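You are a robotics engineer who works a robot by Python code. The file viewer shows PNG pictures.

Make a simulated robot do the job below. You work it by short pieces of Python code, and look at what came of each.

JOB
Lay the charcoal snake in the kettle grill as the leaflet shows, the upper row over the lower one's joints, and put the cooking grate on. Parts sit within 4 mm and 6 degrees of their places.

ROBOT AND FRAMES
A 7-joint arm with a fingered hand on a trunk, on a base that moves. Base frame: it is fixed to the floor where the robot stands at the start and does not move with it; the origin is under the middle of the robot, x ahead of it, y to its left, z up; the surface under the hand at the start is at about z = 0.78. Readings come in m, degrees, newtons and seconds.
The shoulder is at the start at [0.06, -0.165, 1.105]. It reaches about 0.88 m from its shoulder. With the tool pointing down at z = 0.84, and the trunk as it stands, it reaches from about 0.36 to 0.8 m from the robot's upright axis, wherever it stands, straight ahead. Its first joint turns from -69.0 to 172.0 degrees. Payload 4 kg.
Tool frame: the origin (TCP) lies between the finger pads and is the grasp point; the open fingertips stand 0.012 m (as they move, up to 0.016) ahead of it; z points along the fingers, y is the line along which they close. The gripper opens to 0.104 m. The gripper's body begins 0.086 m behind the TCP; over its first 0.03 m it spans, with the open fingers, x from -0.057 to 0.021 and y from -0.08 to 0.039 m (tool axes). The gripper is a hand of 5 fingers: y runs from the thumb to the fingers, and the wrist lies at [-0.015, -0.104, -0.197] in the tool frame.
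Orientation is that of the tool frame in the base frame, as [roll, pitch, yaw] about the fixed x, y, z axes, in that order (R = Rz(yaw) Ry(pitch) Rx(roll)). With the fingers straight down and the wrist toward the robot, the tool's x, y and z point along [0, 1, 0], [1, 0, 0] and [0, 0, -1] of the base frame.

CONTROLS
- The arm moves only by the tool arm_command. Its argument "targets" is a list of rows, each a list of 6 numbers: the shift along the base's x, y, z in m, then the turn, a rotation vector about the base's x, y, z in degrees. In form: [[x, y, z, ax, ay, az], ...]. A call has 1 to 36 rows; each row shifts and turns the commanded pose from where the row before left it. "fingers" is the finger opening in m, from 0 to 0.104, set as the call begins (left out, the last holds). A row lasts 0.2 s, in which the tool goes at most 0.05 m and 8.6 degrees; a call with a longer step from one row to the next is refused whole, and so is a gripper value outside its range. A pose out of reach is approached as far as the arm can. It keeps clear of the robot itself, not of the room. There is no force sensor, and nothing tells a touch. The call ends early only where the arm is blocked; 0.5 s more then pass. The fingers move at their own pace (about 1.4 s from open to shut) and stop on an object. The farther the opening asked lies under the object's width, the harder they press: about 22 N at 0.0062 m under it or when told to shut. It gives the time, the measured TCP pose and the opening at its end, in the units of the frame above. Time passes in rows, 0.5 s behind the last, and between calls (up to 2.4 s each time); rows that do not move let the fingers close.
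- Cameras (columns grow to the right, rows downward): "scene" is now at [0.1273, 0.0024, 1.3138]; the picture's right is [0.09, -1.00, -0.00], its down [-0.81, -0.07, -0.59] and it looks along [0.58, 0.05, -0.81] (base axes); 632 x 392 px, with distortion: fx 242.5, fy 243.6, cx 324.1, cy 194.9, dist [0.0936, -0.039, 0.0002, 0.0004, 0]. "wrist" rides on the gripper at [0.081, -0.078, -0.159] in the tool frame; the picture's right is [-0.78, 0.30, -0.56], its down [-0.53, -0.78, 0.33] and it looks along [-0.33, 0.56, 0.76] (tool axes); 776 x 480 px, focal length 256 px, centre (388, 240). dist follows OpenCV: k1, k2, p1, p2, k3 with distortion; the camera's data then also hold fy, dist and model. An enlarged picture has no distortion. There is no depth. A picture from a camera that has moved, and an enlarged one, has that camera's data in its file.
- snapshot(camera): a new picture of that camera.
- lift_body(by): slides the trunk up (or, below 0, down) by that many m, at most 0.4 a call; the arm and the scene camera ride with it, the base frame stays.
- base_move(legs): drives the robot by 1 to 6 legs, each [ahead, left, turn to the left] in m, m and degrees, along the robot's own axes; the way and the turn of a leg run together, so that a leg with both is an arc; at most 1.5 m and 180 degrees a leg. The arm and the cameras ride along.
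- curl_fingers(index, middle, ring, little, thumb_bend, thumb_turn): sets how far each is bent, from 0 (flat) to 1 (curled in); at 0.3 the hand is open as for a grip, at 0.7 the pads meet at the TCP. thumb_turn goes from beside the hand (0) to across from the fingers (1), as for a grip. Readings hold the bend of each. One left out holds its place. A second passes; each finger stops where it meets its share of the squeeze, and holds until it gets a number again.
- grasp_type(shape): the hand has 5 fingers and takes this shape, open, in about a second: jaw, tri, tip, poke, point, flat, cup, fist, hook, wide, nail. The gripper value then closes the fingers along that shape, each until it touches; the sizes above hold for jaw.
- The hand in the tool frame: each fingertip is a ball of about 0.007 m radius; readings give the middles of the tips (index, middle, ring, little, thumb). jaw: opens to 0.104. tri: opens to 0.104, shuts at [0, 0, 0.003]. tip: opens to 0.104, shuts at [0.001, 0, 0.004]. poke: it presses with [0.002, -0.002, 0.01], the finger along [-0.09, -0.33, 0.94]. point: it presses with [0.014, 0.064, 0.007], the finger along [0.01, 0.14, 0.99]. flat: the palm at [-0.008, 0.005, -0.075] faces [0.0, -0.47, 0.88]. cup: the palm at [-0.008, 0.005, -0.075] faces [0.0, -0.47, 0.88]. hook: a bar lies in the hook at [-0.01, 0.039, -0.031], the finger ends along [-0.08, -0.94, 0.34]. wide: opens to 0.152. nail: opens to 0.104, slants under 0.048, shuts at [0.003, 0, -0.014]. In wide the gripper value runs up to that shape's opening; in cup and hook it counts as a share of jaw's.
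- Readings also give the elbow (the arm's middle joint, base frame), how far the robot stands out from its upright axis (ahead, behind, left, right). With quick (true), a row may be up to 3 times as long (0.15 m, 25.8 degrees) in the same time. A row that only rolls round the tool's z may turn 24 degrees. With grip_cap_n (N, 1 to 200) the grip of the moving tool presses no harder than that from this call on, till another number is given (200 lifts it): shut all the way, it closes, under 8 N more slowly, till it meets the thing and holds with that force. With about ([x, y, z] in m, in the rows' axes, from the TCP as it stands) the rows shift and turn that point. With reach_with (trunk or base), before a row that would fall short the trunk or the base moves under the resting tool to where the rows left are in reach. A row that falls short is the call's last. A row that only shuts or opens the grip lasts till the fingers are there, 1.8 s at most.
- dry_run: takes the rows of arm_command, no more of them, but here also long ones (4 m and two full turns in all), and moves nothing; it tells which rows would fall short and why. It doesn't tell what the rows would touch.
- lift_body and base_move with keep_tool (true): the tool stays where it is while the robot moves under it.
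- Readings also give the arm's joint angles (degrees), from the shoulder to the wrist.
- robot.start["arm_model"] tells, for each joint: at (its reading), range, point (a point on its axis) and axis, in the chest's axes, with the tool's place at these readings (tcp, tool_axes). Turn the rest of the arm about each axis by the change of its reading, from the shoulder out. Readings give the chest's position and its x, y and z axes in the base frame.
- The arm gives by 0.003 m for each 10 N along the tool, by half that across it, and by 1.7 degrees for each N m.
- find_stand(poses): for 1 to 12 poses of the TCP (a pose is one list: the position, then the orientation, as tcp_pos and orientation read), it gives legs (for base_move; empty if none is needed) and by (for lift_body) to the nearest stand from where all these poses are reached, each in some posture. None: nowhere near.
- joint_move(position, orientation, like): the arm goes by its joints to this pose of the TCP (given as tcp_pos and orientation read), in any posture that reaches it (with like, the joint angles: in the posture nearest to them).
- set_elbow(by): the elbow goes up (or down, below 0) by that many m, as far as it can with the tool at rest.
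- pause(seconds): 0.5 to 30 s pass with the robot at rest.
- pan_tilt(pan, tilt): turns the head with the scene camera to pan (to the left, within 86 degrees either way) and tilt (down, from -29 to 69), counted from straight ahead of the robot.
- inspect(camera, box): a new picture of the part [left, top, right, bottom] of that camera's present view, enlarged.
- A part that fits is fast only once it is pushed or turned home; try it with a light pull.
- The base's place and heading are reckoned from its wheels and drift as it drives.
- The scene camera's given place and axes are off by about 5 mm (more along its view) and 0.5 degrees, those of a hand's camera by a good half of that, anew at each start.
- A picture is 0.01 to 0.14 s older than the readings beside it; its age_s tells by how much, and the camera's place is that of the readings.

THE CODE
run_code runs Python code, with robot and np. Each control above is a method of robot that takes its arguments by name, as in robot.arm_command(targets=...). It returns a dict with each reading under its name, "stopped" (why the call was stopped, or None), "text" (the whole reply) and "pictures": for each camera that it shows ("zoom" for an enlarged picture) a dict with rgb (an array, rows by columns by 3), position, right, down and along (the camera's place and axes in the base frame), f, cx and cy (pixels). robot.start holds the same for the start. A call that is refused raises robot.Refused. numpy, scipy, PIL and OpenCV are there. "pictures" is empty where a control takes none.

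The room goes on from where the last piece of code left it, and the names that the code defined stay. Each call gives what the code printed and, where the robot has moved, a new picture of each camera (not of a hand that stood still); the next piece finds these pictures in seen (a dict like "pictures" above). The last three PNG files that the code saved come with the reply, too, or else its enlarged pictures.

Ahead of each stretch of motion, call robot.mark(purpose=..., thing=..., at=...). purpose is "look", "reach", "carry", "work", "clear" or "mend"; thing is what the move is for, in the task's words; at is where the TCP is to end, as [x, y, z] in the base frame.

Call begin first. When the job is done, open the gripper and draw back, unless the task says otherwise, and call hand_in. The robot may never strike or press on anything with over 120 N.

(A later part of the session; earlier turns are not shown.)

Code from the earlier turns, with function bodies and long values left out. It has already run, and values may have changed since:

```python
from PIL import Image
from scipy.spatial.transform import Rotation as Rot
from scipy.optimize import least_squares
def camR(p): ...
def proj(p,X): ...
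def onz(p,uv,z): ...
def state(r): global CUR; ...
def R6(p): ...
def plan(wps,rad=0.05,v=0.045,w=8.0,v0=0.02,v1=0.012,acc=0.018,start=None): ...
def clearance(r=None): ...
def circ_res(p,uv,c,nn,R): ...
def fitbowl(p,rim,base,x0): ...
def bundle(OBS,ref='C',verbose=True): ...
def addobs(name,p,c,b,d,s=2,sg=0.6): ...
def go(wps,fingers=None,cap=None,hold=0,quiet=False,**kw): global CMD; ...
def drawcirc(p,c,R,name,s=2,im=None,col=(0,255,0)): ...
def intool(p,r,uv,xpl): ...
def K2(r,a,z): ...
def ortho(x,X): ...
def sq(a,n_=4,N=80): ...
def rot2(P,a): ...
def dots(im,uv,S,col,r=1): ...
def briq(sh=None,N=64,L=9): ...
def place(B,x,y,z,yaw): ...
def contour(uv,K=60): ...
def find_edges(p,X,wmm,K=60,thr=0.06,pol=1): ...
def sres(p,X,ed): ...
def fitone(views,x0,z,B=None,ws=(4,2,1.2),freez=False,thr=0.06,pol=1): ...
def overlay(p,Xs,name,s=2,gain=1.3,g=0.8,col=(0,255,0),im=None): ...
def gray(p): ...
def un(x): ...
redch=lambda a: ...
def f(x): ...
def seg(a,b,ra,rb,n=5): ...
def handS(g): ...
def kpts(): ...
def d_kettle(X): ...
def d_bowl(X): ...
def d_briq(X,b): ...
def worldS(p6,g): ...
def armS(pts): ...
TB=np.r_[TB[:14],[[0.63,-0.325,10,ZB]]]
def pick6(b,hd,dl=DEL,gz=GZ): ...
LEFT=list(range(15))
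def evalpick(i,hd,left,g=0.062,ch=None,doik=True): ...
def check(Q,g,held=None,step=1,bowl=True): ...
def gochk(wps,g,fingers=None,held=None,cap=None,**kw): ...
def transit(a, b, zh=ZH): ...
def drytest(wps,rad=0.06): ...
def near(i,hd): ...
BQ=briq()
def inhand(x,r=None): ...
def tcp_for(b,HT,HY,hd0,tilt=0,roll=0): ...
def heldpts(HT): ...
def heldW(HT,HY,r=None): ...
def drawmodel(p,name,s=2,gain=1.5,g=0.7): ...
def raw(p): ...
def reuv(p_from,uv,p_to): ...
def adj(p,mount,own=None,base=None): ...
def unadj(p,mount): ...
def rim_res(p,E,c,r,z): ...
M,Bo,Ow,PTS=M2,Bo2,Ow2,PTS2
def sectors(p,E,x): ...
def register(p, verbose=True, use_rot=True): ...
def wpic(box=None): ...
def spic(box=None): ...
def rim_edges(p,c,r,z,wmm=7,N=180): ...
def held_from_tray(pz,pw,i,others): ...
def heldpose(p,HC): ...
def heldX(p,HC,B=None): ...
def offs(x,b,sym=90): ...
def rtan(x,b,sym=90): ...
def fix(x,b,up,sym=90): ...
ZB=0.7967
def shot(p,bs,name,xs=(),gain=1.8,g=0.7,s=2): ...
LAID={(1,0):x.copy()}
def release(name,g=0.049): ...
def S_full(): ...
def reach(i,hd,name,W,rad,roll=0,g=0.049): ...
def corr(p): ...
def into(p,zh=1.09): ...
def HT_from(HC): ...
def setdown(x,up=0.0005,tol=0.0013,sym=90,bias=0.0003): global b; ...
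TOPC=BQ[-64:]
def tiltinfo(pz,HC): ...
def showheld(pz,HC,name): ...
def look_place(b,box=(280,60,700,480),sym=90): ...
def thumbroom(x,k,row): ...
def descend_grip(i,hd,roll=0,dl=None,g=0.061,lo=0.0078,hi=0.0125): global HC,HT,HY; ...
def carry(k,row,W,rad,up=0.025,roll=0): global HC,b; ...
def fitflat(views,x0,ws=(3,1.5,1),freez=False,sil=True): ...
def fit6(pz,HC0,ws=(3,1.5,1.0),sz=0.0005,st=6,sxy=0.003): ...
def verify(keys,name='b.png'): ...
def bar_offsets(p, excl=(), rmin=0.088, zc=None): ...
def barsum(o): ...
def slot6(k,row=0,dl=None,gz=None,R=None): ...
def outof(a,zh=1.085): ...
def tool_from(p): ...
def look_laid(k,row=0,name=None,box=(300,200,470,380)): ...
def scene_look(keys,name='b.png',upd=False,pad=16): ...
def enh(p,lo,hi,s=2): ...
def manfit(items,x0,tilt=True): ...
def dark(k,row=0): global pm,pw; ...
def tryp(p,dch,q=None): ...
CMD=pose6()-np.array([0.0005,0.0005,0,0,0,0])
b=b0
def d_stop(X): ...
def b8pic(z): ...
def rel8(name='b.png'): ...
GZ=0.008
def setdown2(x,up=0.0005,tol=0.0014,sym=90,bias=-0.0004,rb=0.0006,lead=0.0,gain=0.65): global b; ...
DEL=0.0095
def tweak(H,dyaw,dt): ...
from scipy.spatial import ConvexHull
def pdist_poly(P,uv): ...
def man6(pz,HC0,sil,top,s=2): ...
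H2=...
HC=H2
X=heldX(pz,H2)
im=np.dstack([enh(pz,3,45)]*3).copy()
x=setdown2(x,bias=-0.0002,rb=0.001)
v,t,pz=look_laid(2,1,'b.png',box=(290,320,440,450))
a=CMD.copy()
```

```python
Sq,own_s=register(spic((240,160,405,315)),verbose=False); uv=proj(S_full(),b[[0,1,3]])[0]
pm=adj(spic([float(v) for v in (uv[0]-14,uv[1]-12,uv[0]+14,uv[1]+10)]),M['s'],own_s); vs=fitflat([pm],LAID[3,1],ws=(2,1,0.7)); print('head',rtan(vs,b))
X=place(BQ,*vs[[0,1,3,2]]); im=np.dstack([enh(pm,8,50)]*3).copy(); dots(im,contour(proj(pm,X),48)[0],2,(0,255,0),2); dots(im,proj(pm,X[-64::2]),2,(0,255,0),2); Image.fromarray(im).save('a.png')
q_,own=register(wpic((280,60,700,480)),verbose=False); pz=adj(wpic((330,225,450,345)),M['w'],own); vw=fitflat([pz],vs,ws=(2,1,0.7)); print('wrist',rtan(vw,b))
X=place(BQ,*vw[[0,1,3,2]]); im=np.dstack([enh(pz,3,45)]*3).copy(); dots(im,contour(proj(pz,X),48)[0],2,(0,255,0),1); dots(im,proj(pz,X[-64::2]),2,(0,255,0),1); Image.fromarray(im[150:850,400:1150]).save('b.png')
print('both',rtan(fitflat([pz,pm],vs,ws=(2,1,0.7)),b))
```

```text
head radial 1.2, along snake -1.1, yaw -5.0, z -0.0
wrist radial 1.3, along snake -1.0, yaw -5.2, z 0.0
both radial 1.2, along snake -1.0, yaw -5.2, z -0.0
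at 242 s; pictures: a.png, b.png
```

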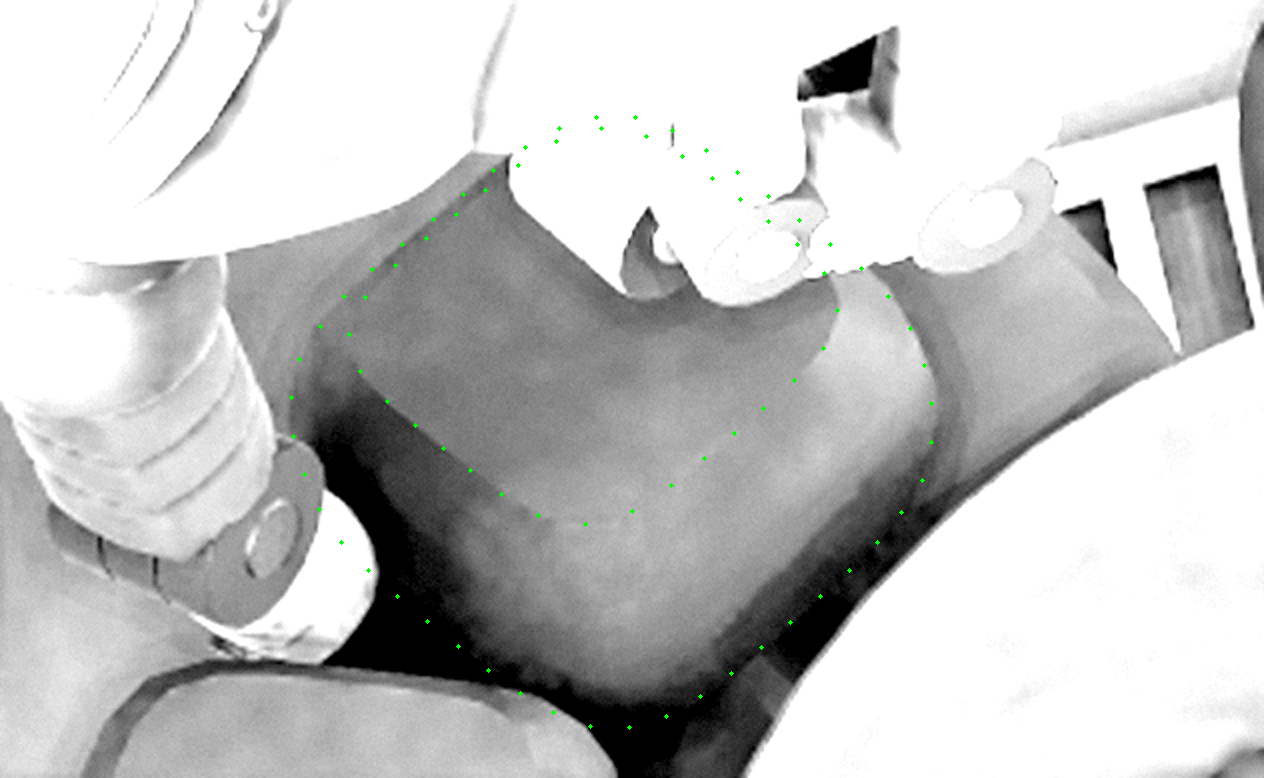

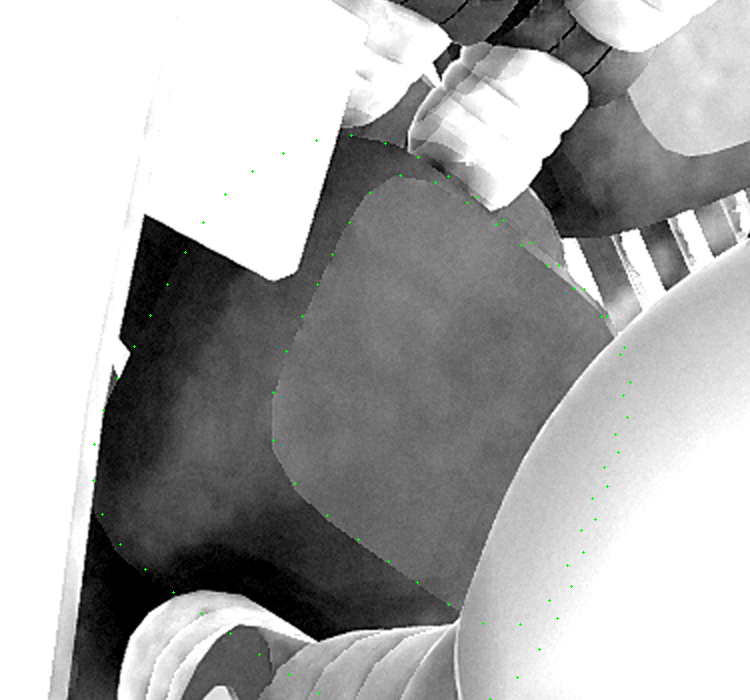

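```python
LAID[3,1]=vs.copy()
robot.mark(purpose='mend',thing='briquette 3 of the upper row',at=list(map(float,CMD[:3]-[0,0,0.002])))
t,Rt=tool_from(pz); print('in tool',np.round(Rt.T@(vw[[0,1,3]]-t)*1e3,1))
go([CMD+[0,0,-0.0018,0,0,0]],v=0.004,v0=0.004,v1=0.004)
r=state(robot.arm_command(targets=[[0]*6],fingers=0.03,grip_cap_n=6)); print('gap',r['finger_gap'],[r['fingertips'][k] for k in (0,1,4)])
def both(k,row,ws=(3,1.5,0.8)):
    bb=slot6(k,row)[0]
    Sq,own_s=register(spic((240,160,405,315)),verbose=False); uv=proj(S_full(),bb[[0,1,3]])[0]
    pm=adj(spic([float(v) for v in (uv[0]-15,uv[1]-13,uv[0]+15,uv[1]+11)]),M['s'],own_s); vs=fitflat([pm],LAID[k,row],ws=ws); print('head ',rtan(vs,bb))
    X=place(BQ,*vs[[0,1,3,2]]); im=np.dstack([enh(pm,8,55)]*3).copy(); dots(im,contour(proj(pm,X),48)[0],2,(0,255,0),2); dots(im,proj(pm,X[-64::2]),2,(0,255,0),2); Image.fromarray(im).save('a.png')
    q_,own=register(wpic((280,60,700,480)),verbose=False); pz=adj(wpic((330,225,450,345)),M['w'],own); vw=fitflat([pz],LAID[k,row],ws=ws); t,Rt=tool_from(pz); print('wrist',rtan(vw,bb),'| in tool',np.round(Rt.T@(vw[[0,1,3]]-t)*1e3,1))
    X=place(BQ,*vw[[0,1,3,2]]); im=np.dstack([enh(pz,3,50)]*3).copy(); dots(im,contour(proj(pz,X),48)[0],2,(0,255,0),2); dots(im,proj(pz,X[-64::2]),2,(0,255,0),2); Image.fromarray(im[150:850,400:1150]).save('b.png')
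    return vs,vw
vs,vw=both(3,1)
```

```text
in tool [-10.4   1.   10.5]
at [  0.5983   0.016    0.9661 -38.8997   0.2     -0.1   ] err mm [-1.3  0.3 -1.5] [ 0.1  0.2 -0.1] gap 0.0485 q [95.9, -1.0, -119.6, 90.4, -112.7, 85.5, -44.4] elb [0.4728, -0.2076, 1.3215] t 243.1
gap 0.0426 [[0.0091, 0.0279, 0.0038], [-0.0095, 0.029, 0.0032], [-0.0001, -0.03, 0.0034]]
head  radial 0.9, along snake -1.1, yaw -4.5, z 0.0
wrist radial 1.0, along snake -1.5, yaw -5.6, z 0.0 | in tool [-10.5   0.7   9.4]
at 244 s; pictures: scene, wrist, a.png, b.png
```

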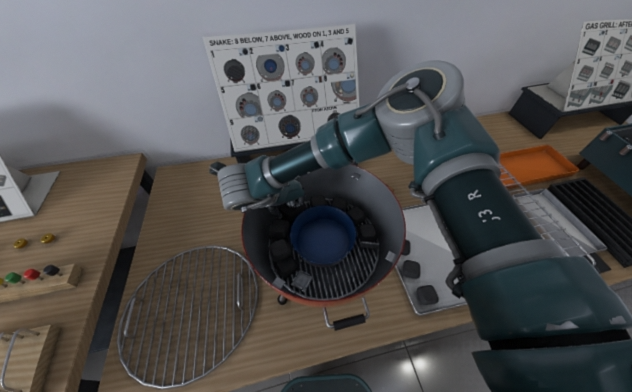

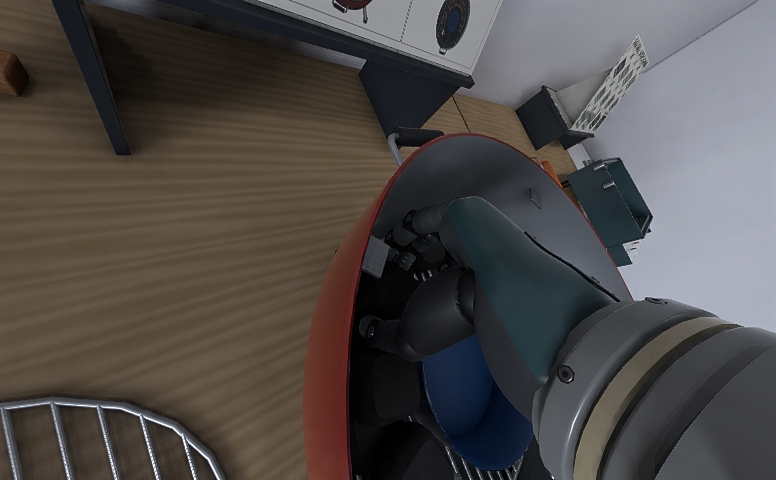

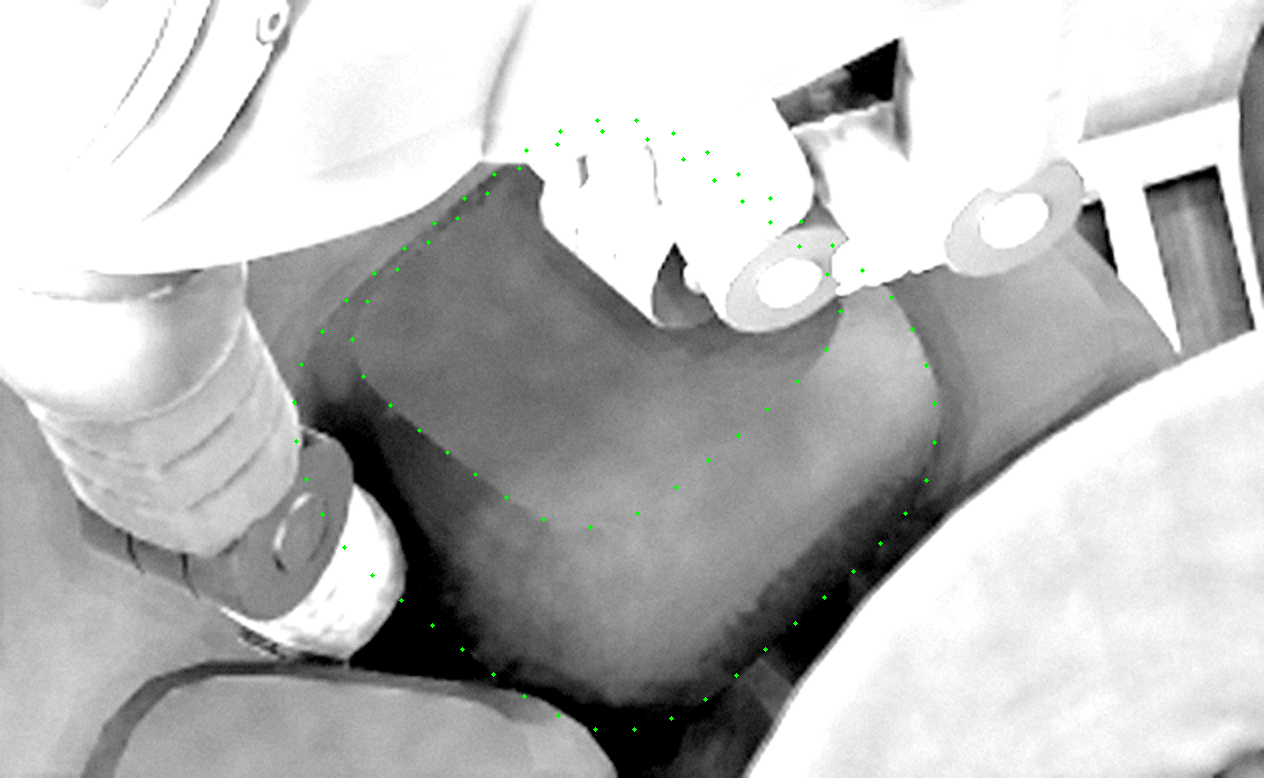

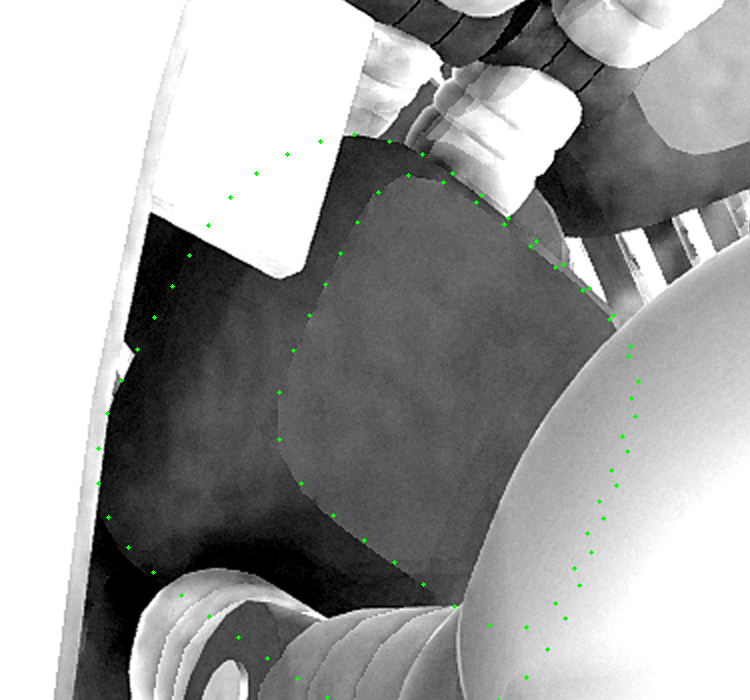

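```python
LAID[3,1]=0.5*(vs+vw)
def turn_about(P,c,da):
    q=P.copy(); q[:2]=c+rot2(P[:2]-c,da); q[3]+=da; return q
td=np.r_[rot2(np.array([0,-1.]),b[2]),0,0,0,0]; rd=np.r_[rot2(np.array([1.,0]),b[2]),0,0,0,0]
c=CMD[:2]-0.0105*rd[:2]
t1=turn_about(CMD,c,5.5)+0.0009*td-0.0003*rd
go([CMD+[0,0,0.0025,0,0,0],t1+[0,0,0.0025,0,0,0],t1+[0,0,-0.0005,0,0,0]],rad=0.001,v=0.003,w=3,v0=0.003,v1=0.003)
LAID[3,1]=b.copy(); vs,vw=both(3,1)
```

```text
at [  0.5982   0.018    0.9677 -33.9007   0.4      0.1   ] err mm [-1.   2.5  0.6] [-0.4  0.4  0.1] gap 0.0425 q [95.0, 1.1, -117.8, 92.8, -116.8, 85.5, -48.1] elb [0.4734, -0.2195, 1.3138] t 245.5
head  radial -0.1, along snake -0.7, yaw -2.2, z 0.0
wrist radial 1.4, along snake -1.7, yaw -1.5, z 0.0 | in tool [-10.7   0.6   9.9]
at 246 s; pictures: scene, wrist, a.png, b.png
```

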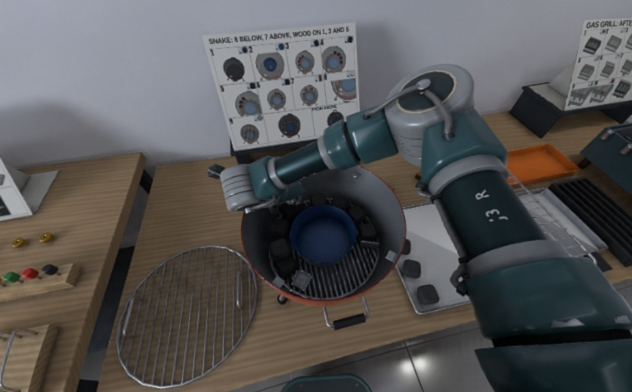

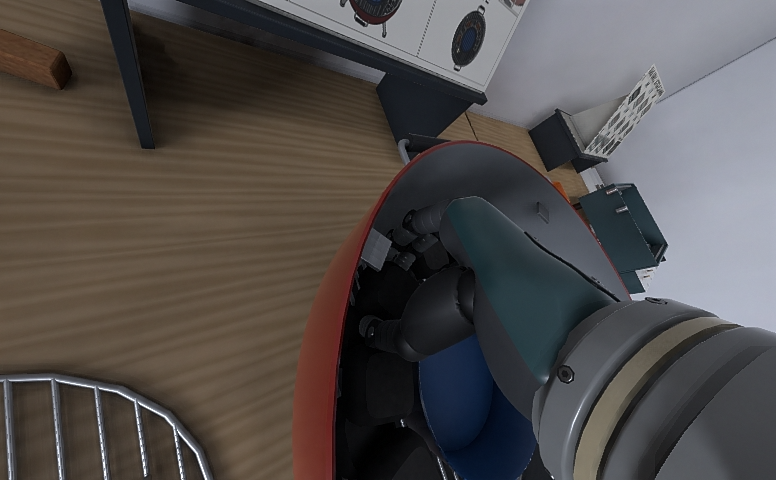

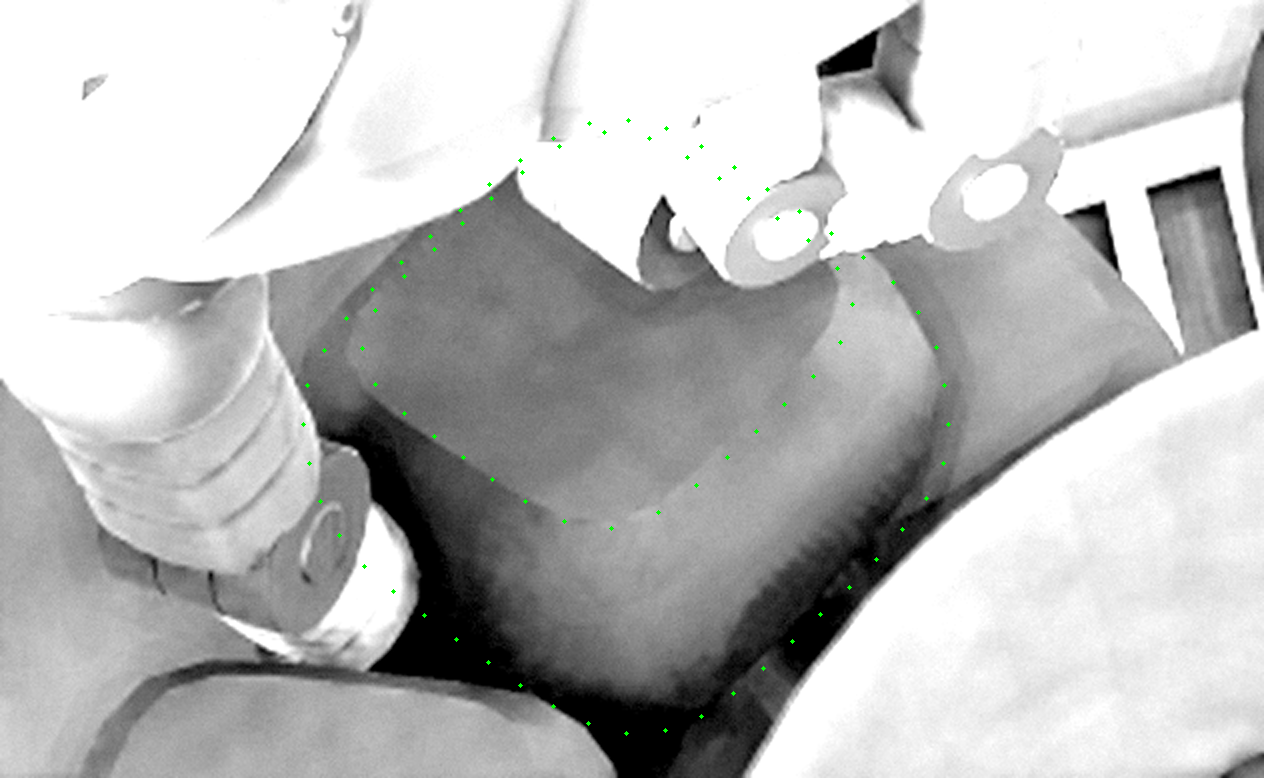

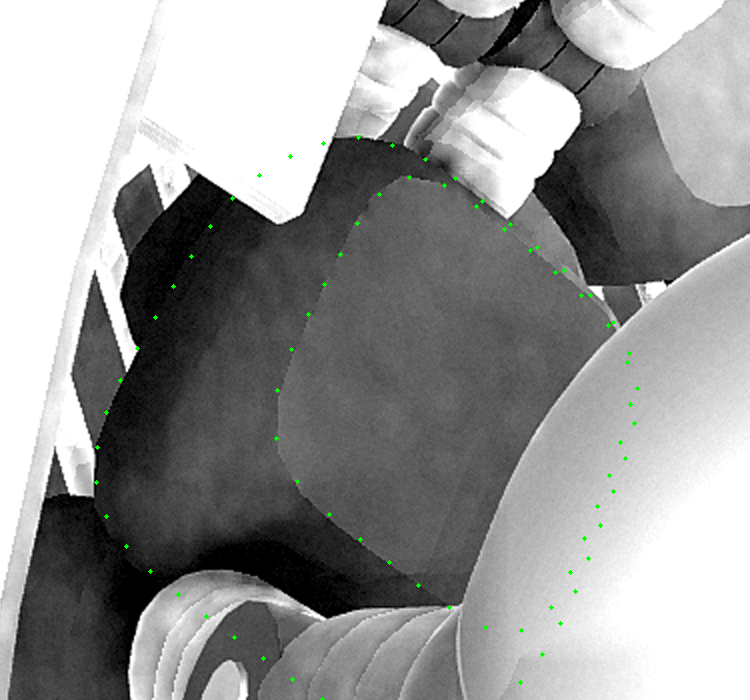

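```python
go([CMD+0.0007*td-0.0004*rd+[0,0,-0.0012,0.5,0,0]],v=0.003,v0=0.003,v1=0.003)
release('briquette 3 of the upper row',0.0485)
LAID[3,1]=b.copy(); vs,vw=both(3,1,ws=(4,2,1))
xs=scene_look([(2,1),(3,1)],name='c.png')
```

```text
at [  0.5989   0.0149   0.9654 -33.3007   0.4      0.1   ] err mm [-0.6  0.2 -0.5] [-0.3  0.4  0.1] gap 0.0425 q [95.1, 1.4, -118.0, 93.1, -117.1, 85.0, -48.4] elb [0.4722, -0.2227, 1.3117] t 246.0
released 0.0476 [[0.0098, 0.0301, 0.0046], [-0.0074, 0.0319, 0.0038], [0.0002, -0.0328, 0.0032]]
head  radial 0.0, along snake 0.1, yaw -1.0, z 0.0
wrist radial 0.5, along snake -0.4, yaw -0.8, z 0.0 | in tool [-10.2   0.4   8. ]
(2, 1) radial -1.2, along snake 0.0, yaw -0.0, z 0.0
(3, 1) radial -0.8, along snake -0.4, yaw -12.6, z -0.0
at 247 s; pictures: scene, wrist, a.png, b.png, c.png
```

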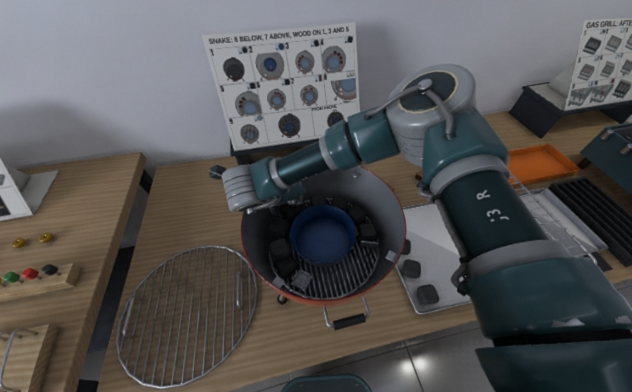

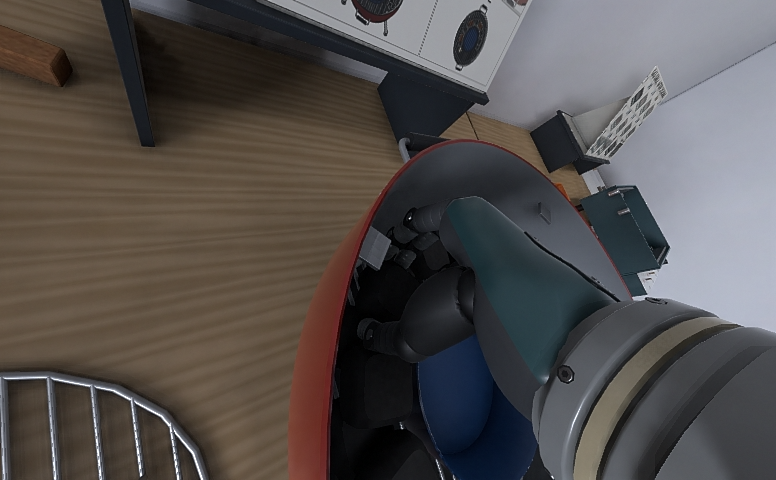

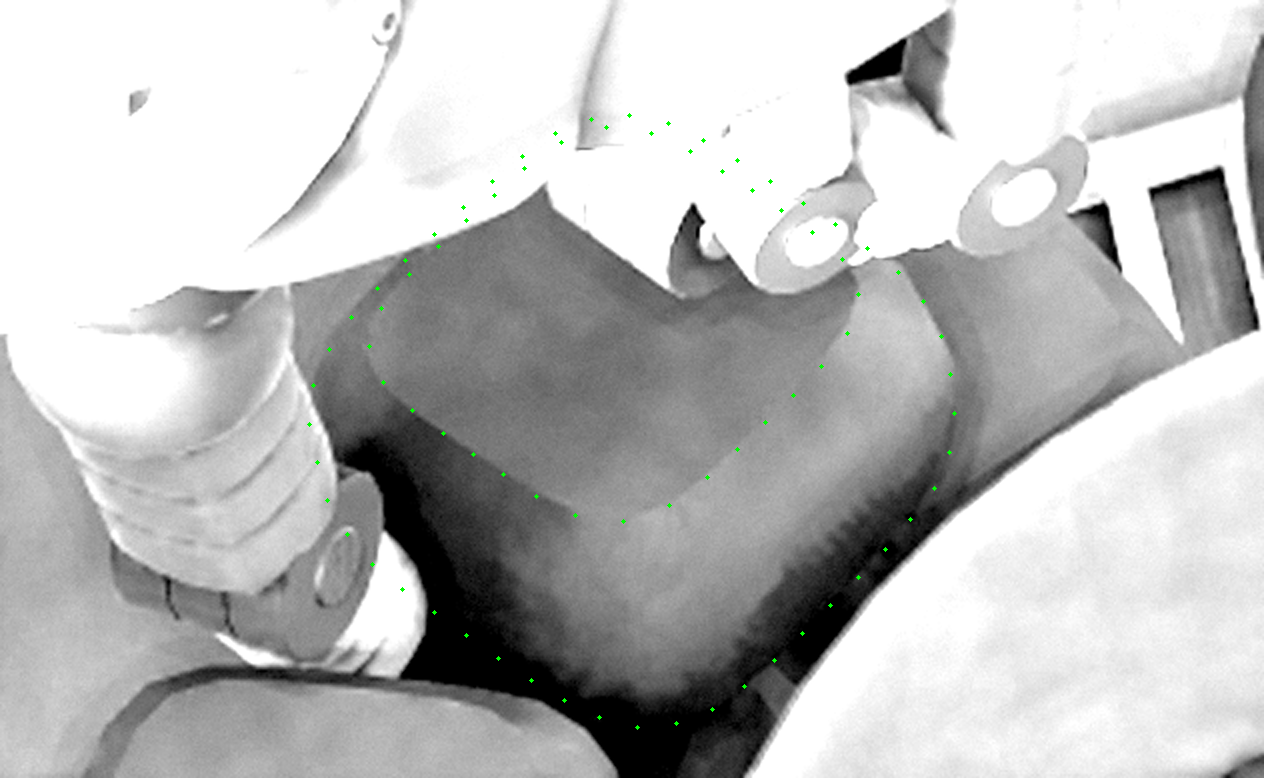

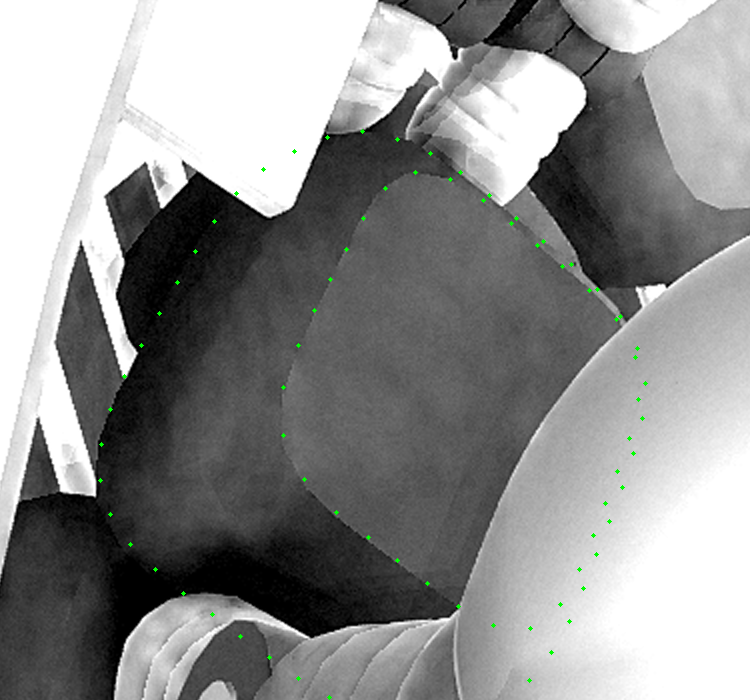

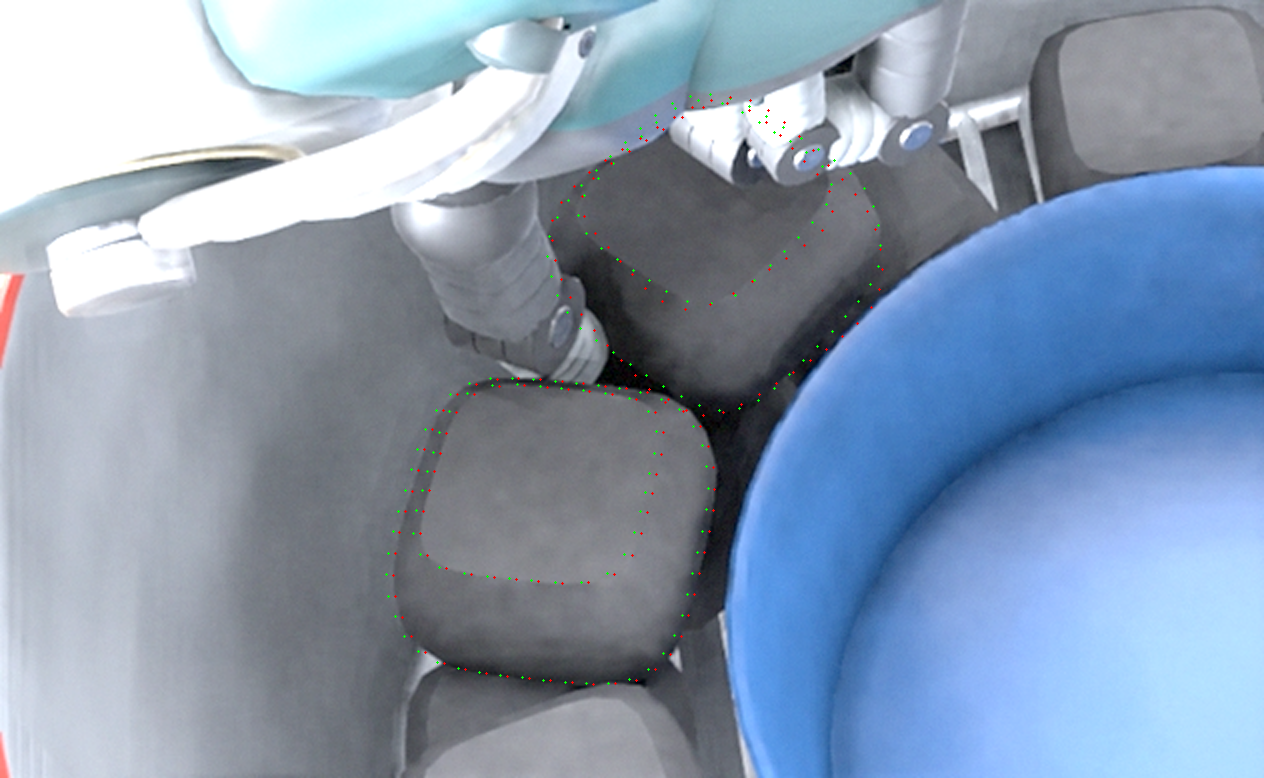

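```python
LAID[3,1]=vs.copy()
DEL=0.0085
hd=reach(13,-173,'briquette 4 of the upper row',lambda a,p:outof(a,1.10)+[[0.55,-0.26,1.10,-120,0,0],np.r_[p[:2]+[0.01,-0.035],1.06,p[3]+3,0,0],np.r_[p[:2]+[0,-0.008],0.92,p[3],0,0]],[0.006,0.03,0.05,0.1,0.08,0.05])
verify([(2,1),(3,1)])
```

```text
rows 27 ik 0 hand 12 arm 25 held 1000 bowl 36 | every row is in reach | q [  79.   58. -122.   99.  -81.   82.   30.]
at [   0.4027   -0.3702    0.847  -173.2007    0.4       0.1   ] err mm [-0.7 -1.1  1.5] [-0.   0.4  0.1] gap 0.0485 q [86.2, 57.1, -128.4, 100.8, -78.1, 80.5, 31.2] elb [0.3305, -0.5045, 1.254] t 252.8
(2, 1) radial -1.2, along snake -0.1, yaw 0.1, z 0.0
(3, 1) radial 0.8, along snake 0.3, yaw 0.5, z 0.0
at 253 s; pictures: scene, wrist, b.png
```

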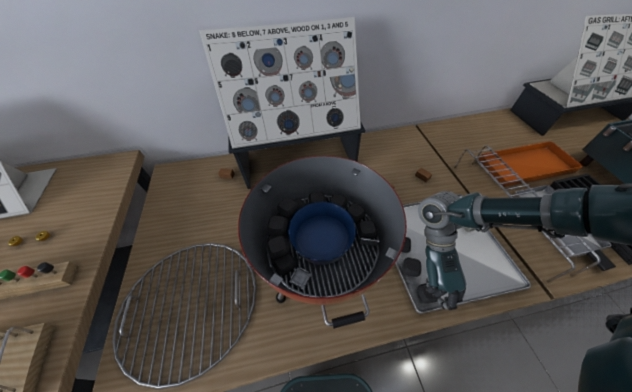

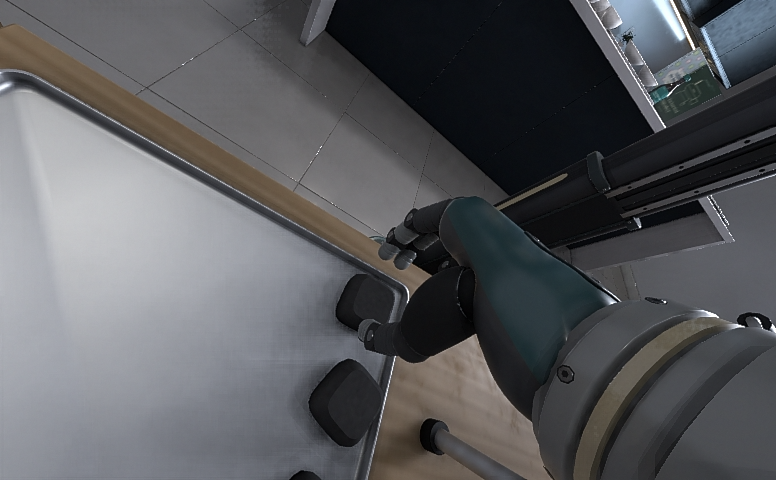

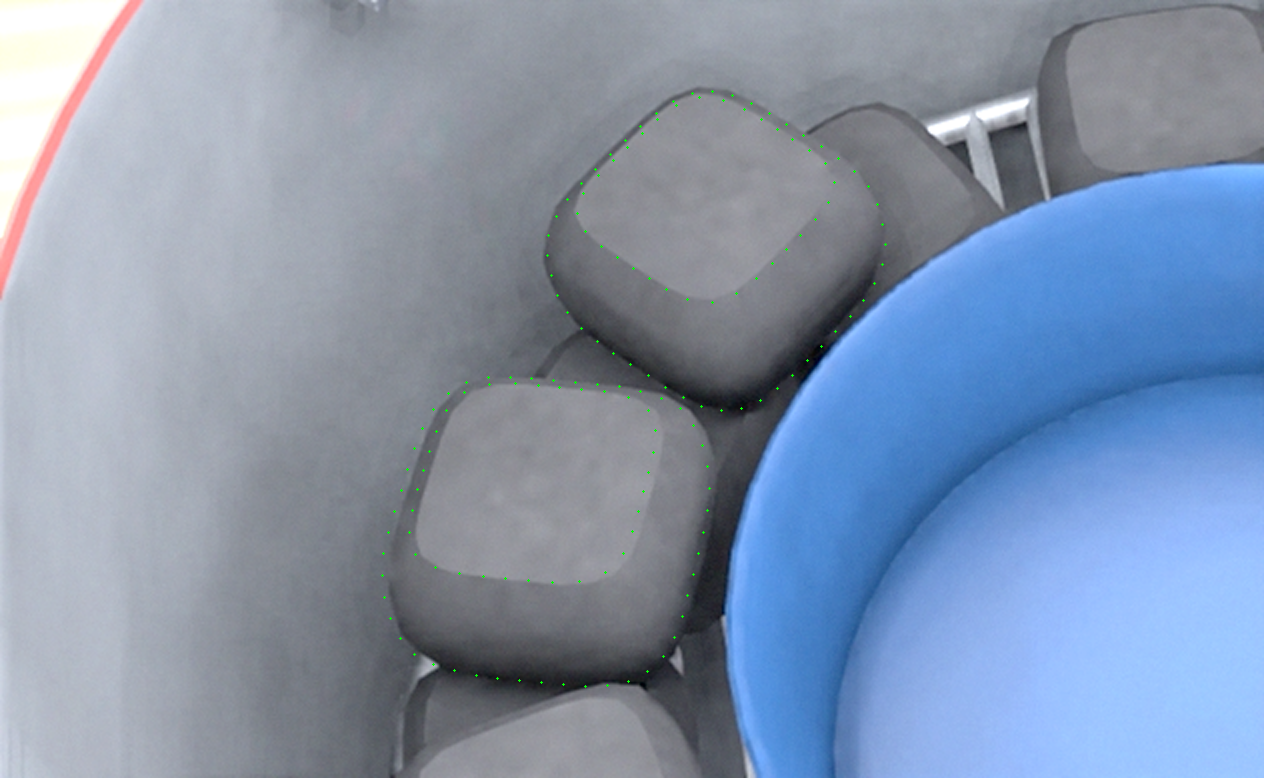

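```python
pz=wpic((290,220,450,370)); x13,n1,n2=fitone([pz],TB[13],ZB,ws=(5,3,1.5)); print(x13,TB[13])
p_=pick6(x13,hd,DEL,GZ); X,r_=worldS(p_,0.058)
tips=np.array([[0.0085,0.0365,0.0115],[-0.0095,0.0365,0.0115],[0.0085,0.044,0.004],[-0.0095,0.044,0.004]])@R6(p_).T+p_[:3]; print(tips)
im=np.dstack([enh(pz,5,200)]*3).copy(); dots(im,proj(pz,tips),2,(255,0,0),4); Image.fromarray(im).save('a.png')
sz=spic((400,270,470,325)); Image.fromarray(sz['rgb']).save('b.png')
```

```text
[ 0.4014 -0.3578  6.8112  0.7967] [ 0.4034 -0.36    6.8237  0.7967]
[[ 0.3672 -0.379   0.7932]
 [ 0.3651 -0.3611  0.7932]
 [ 0.3598 -0.3799  0.8007]
 [ 0.3576 -0.362   0.8007]]
at 253 s; pictures: a.png, b.png
```

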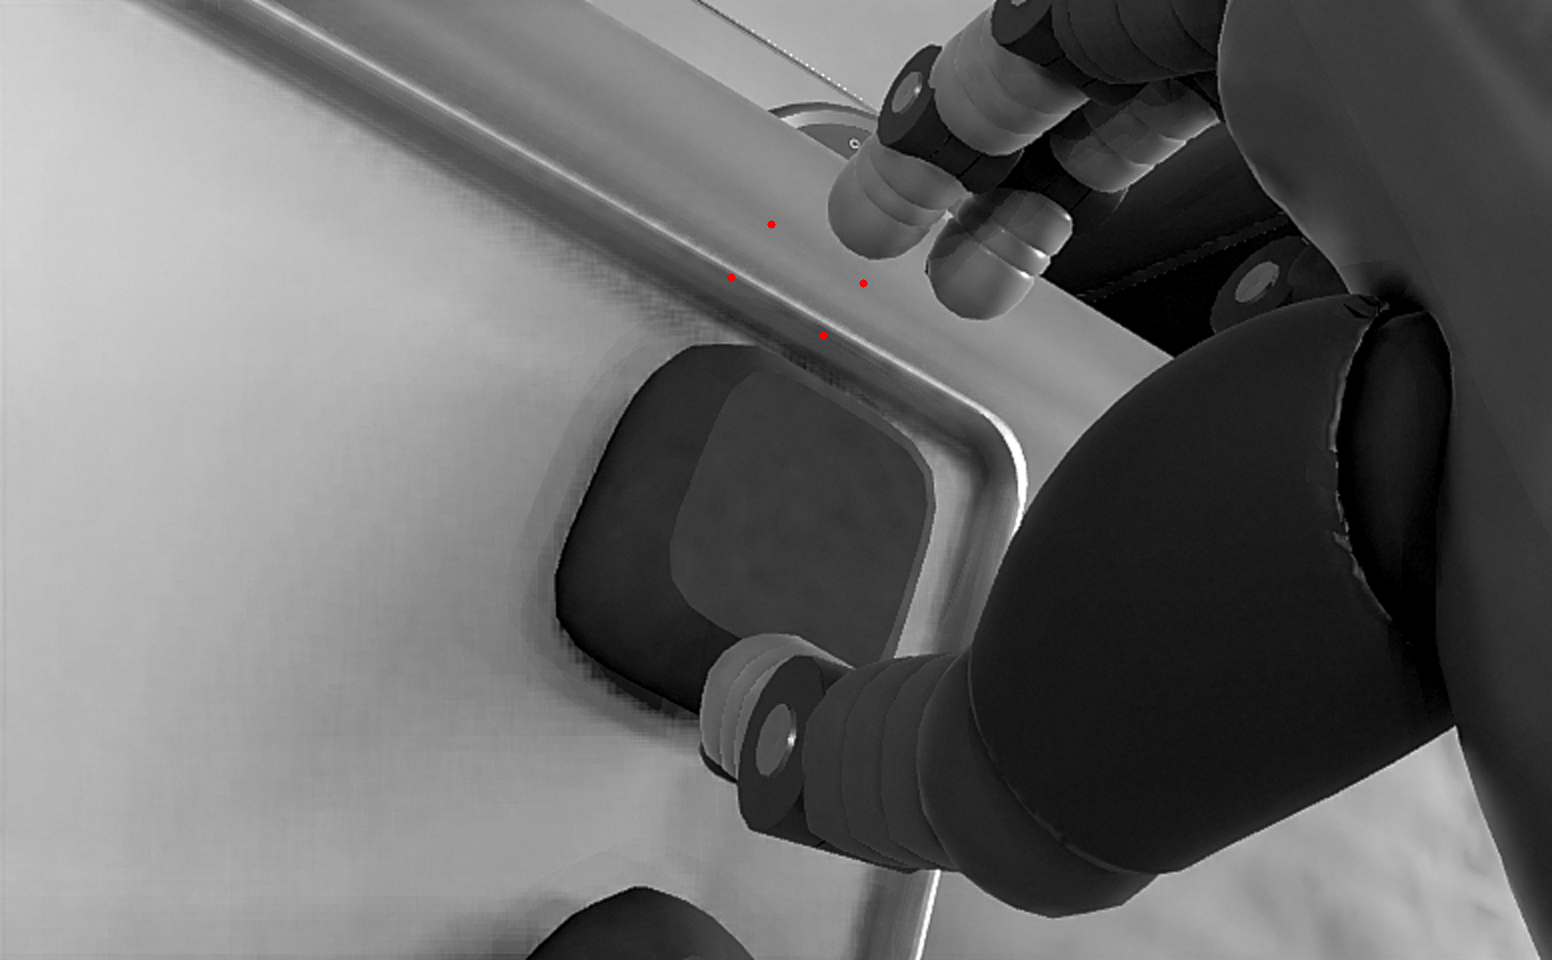

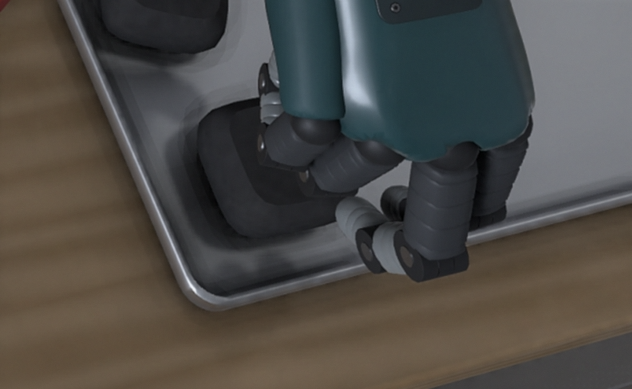

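```python
print('wall base',onz(pz,(700/2,322/2),0.7817))
for z in (0.786,0.790,0.794,0.798):
    print(z,'wrist outer edge',onz(pz,(760/2,272/2),z),'highlight',onz(pz,(760/2,286/2),z),'| head top edge',onz(sz,(300,281),z),onz(sz,(520,226),z))
```

```text
wall base [[ 0.3704 -0.3763  0.7817]]
0.786 wrist outer edge [[ 0.3589 -0.373   0.786 ]] highlight [[ 0.3609 -0.3718  0.786 ]] | head top edge [[ 0.3636 -0.3601  0.786 ]] [[ 0.3775 -0.449   0.786 ]]
0.79 wrist outer edge [[ 0.3613 -0.3742  0.79  ]] highlight [[ 0.3633 -0.3731  0.79  ]] | head top edge [[ 0.3628 -0.3584  0.79  ]] [[ 0.3766 -0.4469  0.79  ]]
0.794 wrist outer edge [[ 0.3637 -0.3755  0.794 ]] highlight [[ 0.3657 -0.3744  0.794 ]] | head top edge [[ 0.3619 -0.3568  0.794 ]] [[ 0.3756 -0.4447  0.794 ]]
0.798 wrist outer edge [[ 0.3662 -0.3767  0.798 ]] highlight [[ 0.3681 -0.3756  0.798 ]] | head top edge [[ 0.361  -0.3552  0.798 ]] [[ 0.3747 -0.4426  0.798 ]]
at 253 s; pictures: none, as the robot has not moved
```

```python
GZ=0.0088
descend_grip(13,hd,g=0.055,lo=0.0062,hi=0.0105)
GZ=0.008
x=carry(4,1,lambda a,p:[np.r_[a[:2]+[0,-0.008],0.92,a[3],0,0],np.r_[a[:2]+[0.01,-0.035],1.07,a[3]+3,0,0],[0.56,-0.24,1.10,-115,0,0]]+into(p,1.10),[0.05,0.08,0.10,0.06,0.03],up=0.02)
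```

```text
dz [0.6] fit 44 51 [-1.7  2.  -0.3  0.6]
at [   0.4005   -0.3647    0.8063 -173.2       0.2       0.    ] err mm [-1.9  1.7  0.2] [-0.   0.2  0. ] gap 0.0541 q [76.9, 54.0, -124.4, 94.8, -80.8, 77.2, 30.2] elb [0.3379, -0.495, 1.2277] t 254.0
  dz [1.5] fit 23 35 [-2.4  0.9 -2.5  1.5]
 before closing: outward 7.0 ahead 0.5 below 9.2
gap 0.0431 [[0.0079, 0.0295, 0.0039], [-0.0088, 0.0289, 0.0045], [0.0, -0.03, 0.0031]]
fit6 shift [-0.7  0.2 -0. ] turn [-0.5  0.6  1.1] n 55 76
top leans: ahead -0.7 deg, outward -0.6 deg in hand [-7.2  1.2  9.2]
in hand [-7.2  1.2  9.2] -1.2
rows 23 ik 1 hand 11 arm 25 held 30 bowl 34 | every row is in reach | q [  98.   -0. -120.   78.  -97.   93.  -35.]
at [  0.6326  -0.038    0.9854 -69.3      0.2      0.    ] err mm [-1.5  1.4 -1.8] [-0.3  0.2  0. ] gap 0.0422 q [98.4, -1.2, -121.9, 77.9, -95.7, 91.7, -33.2] elb [0.4739, -0.2046, 1.3327] t 260.1
0.0422 [0.0795, -0.0633, 1.2962]
fit6 shift [ 2.6  2.7 -0.1] turn [  3.7 -13.3   3.5] n 47 63
top leans: ahead -1.2 deg, outward -14.1 deg in hand [-3.9 -0.4  9.3]
held - place: radial 7.7, along snake -3.6, yaw 2.9, z 16.8 | reg [0.4 0.8 0.5]
thumb room -1.1 kettle 29.6 bowl 19.3
neighbour by hand camera: radial 0.9, along snake -0.5, yaw -0.3, z 0.0
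at 260 s; pictures: scene, wrist, c.png, a.png, b.png
```

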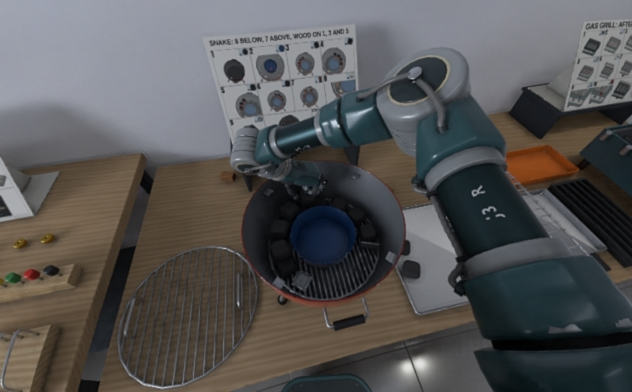

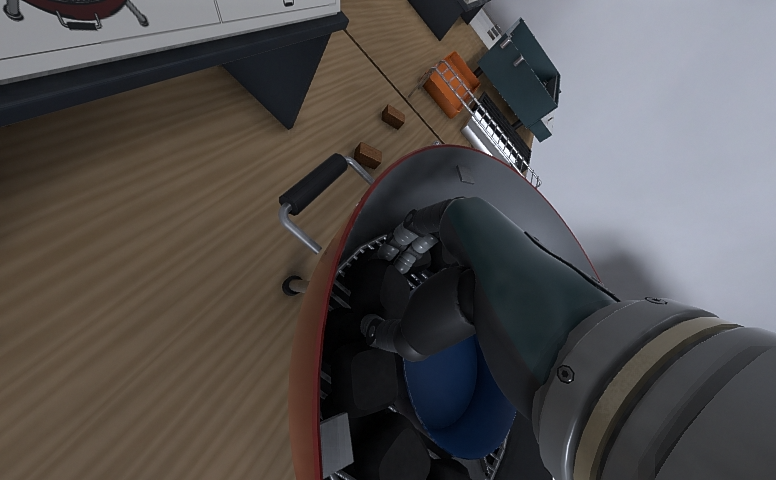

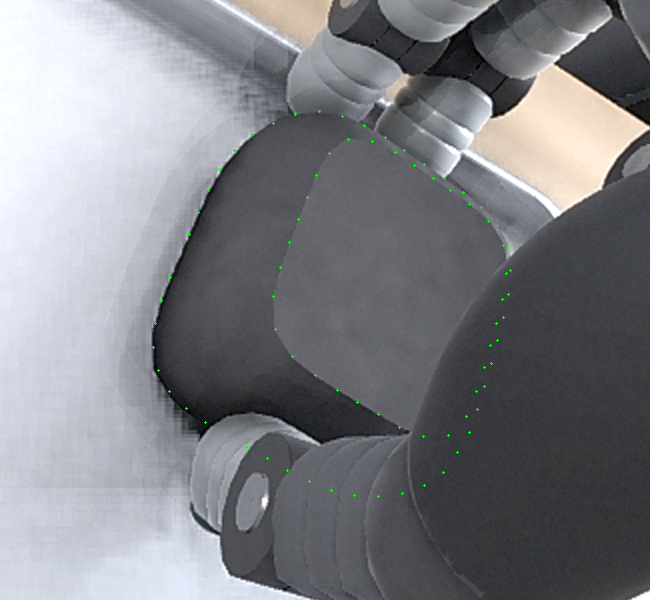

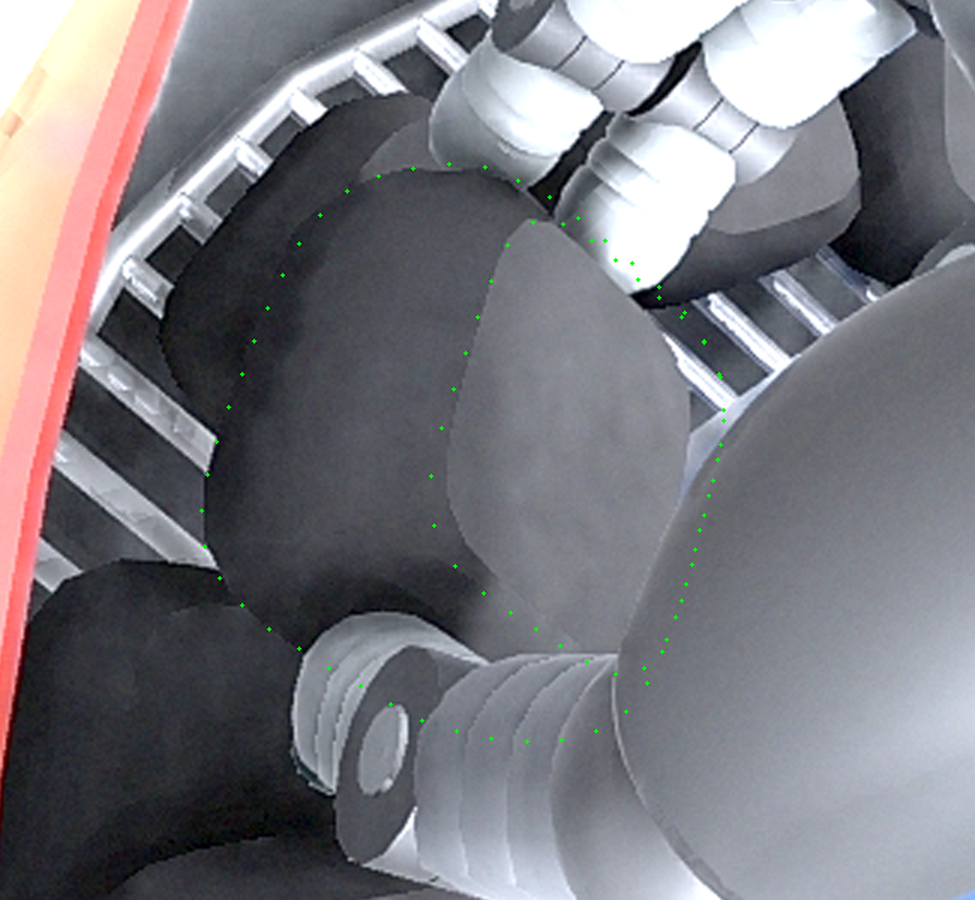

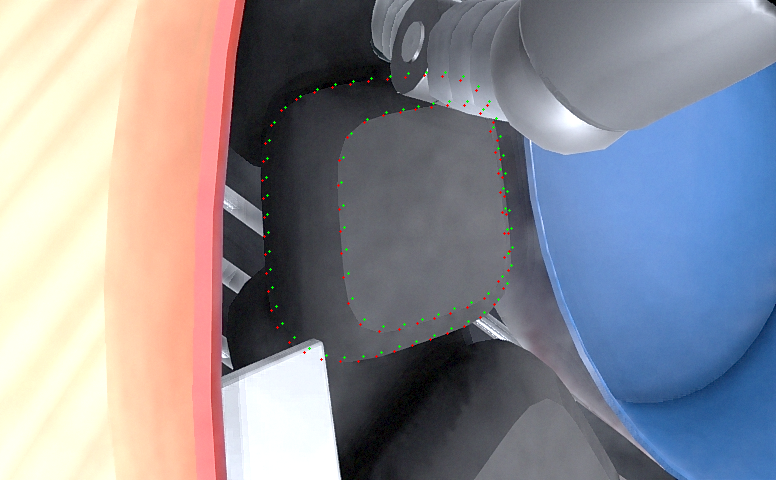

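```python
pz=wpic((300,200,470,380)); im=np.dstack([enh(pz,3,55)]*3).copy(); Image.fromarray(im).save('a.png')
Sq,own_s=register(spic((240,160,405,315)),verbose=False); uv=proj(S_full(),b[[0,1,3]]+[0,0,0.018])[0]
pm=adj(spic([float(v) for v in (uv[0]-16,uv[1]-13,uv[0]+16,uv[1]+13)]),M['s'],own_s); im=np.dstack([enh(pm,8,60)]*3).copy(); Image.fromarray(im).save('b.png'); print(CUR['fingertips'])
```

```text
[[0.0079, 0.0295, 0.0039], [-0.008, 0.0285, 0.0034], [-0.0253, -0.0043, -0.0661], [-0.0371, -0.0058, -0.0707], [-0.0001, -0.0284, 0.0034]]
at 260 s; pictures: a.png, b.png
```

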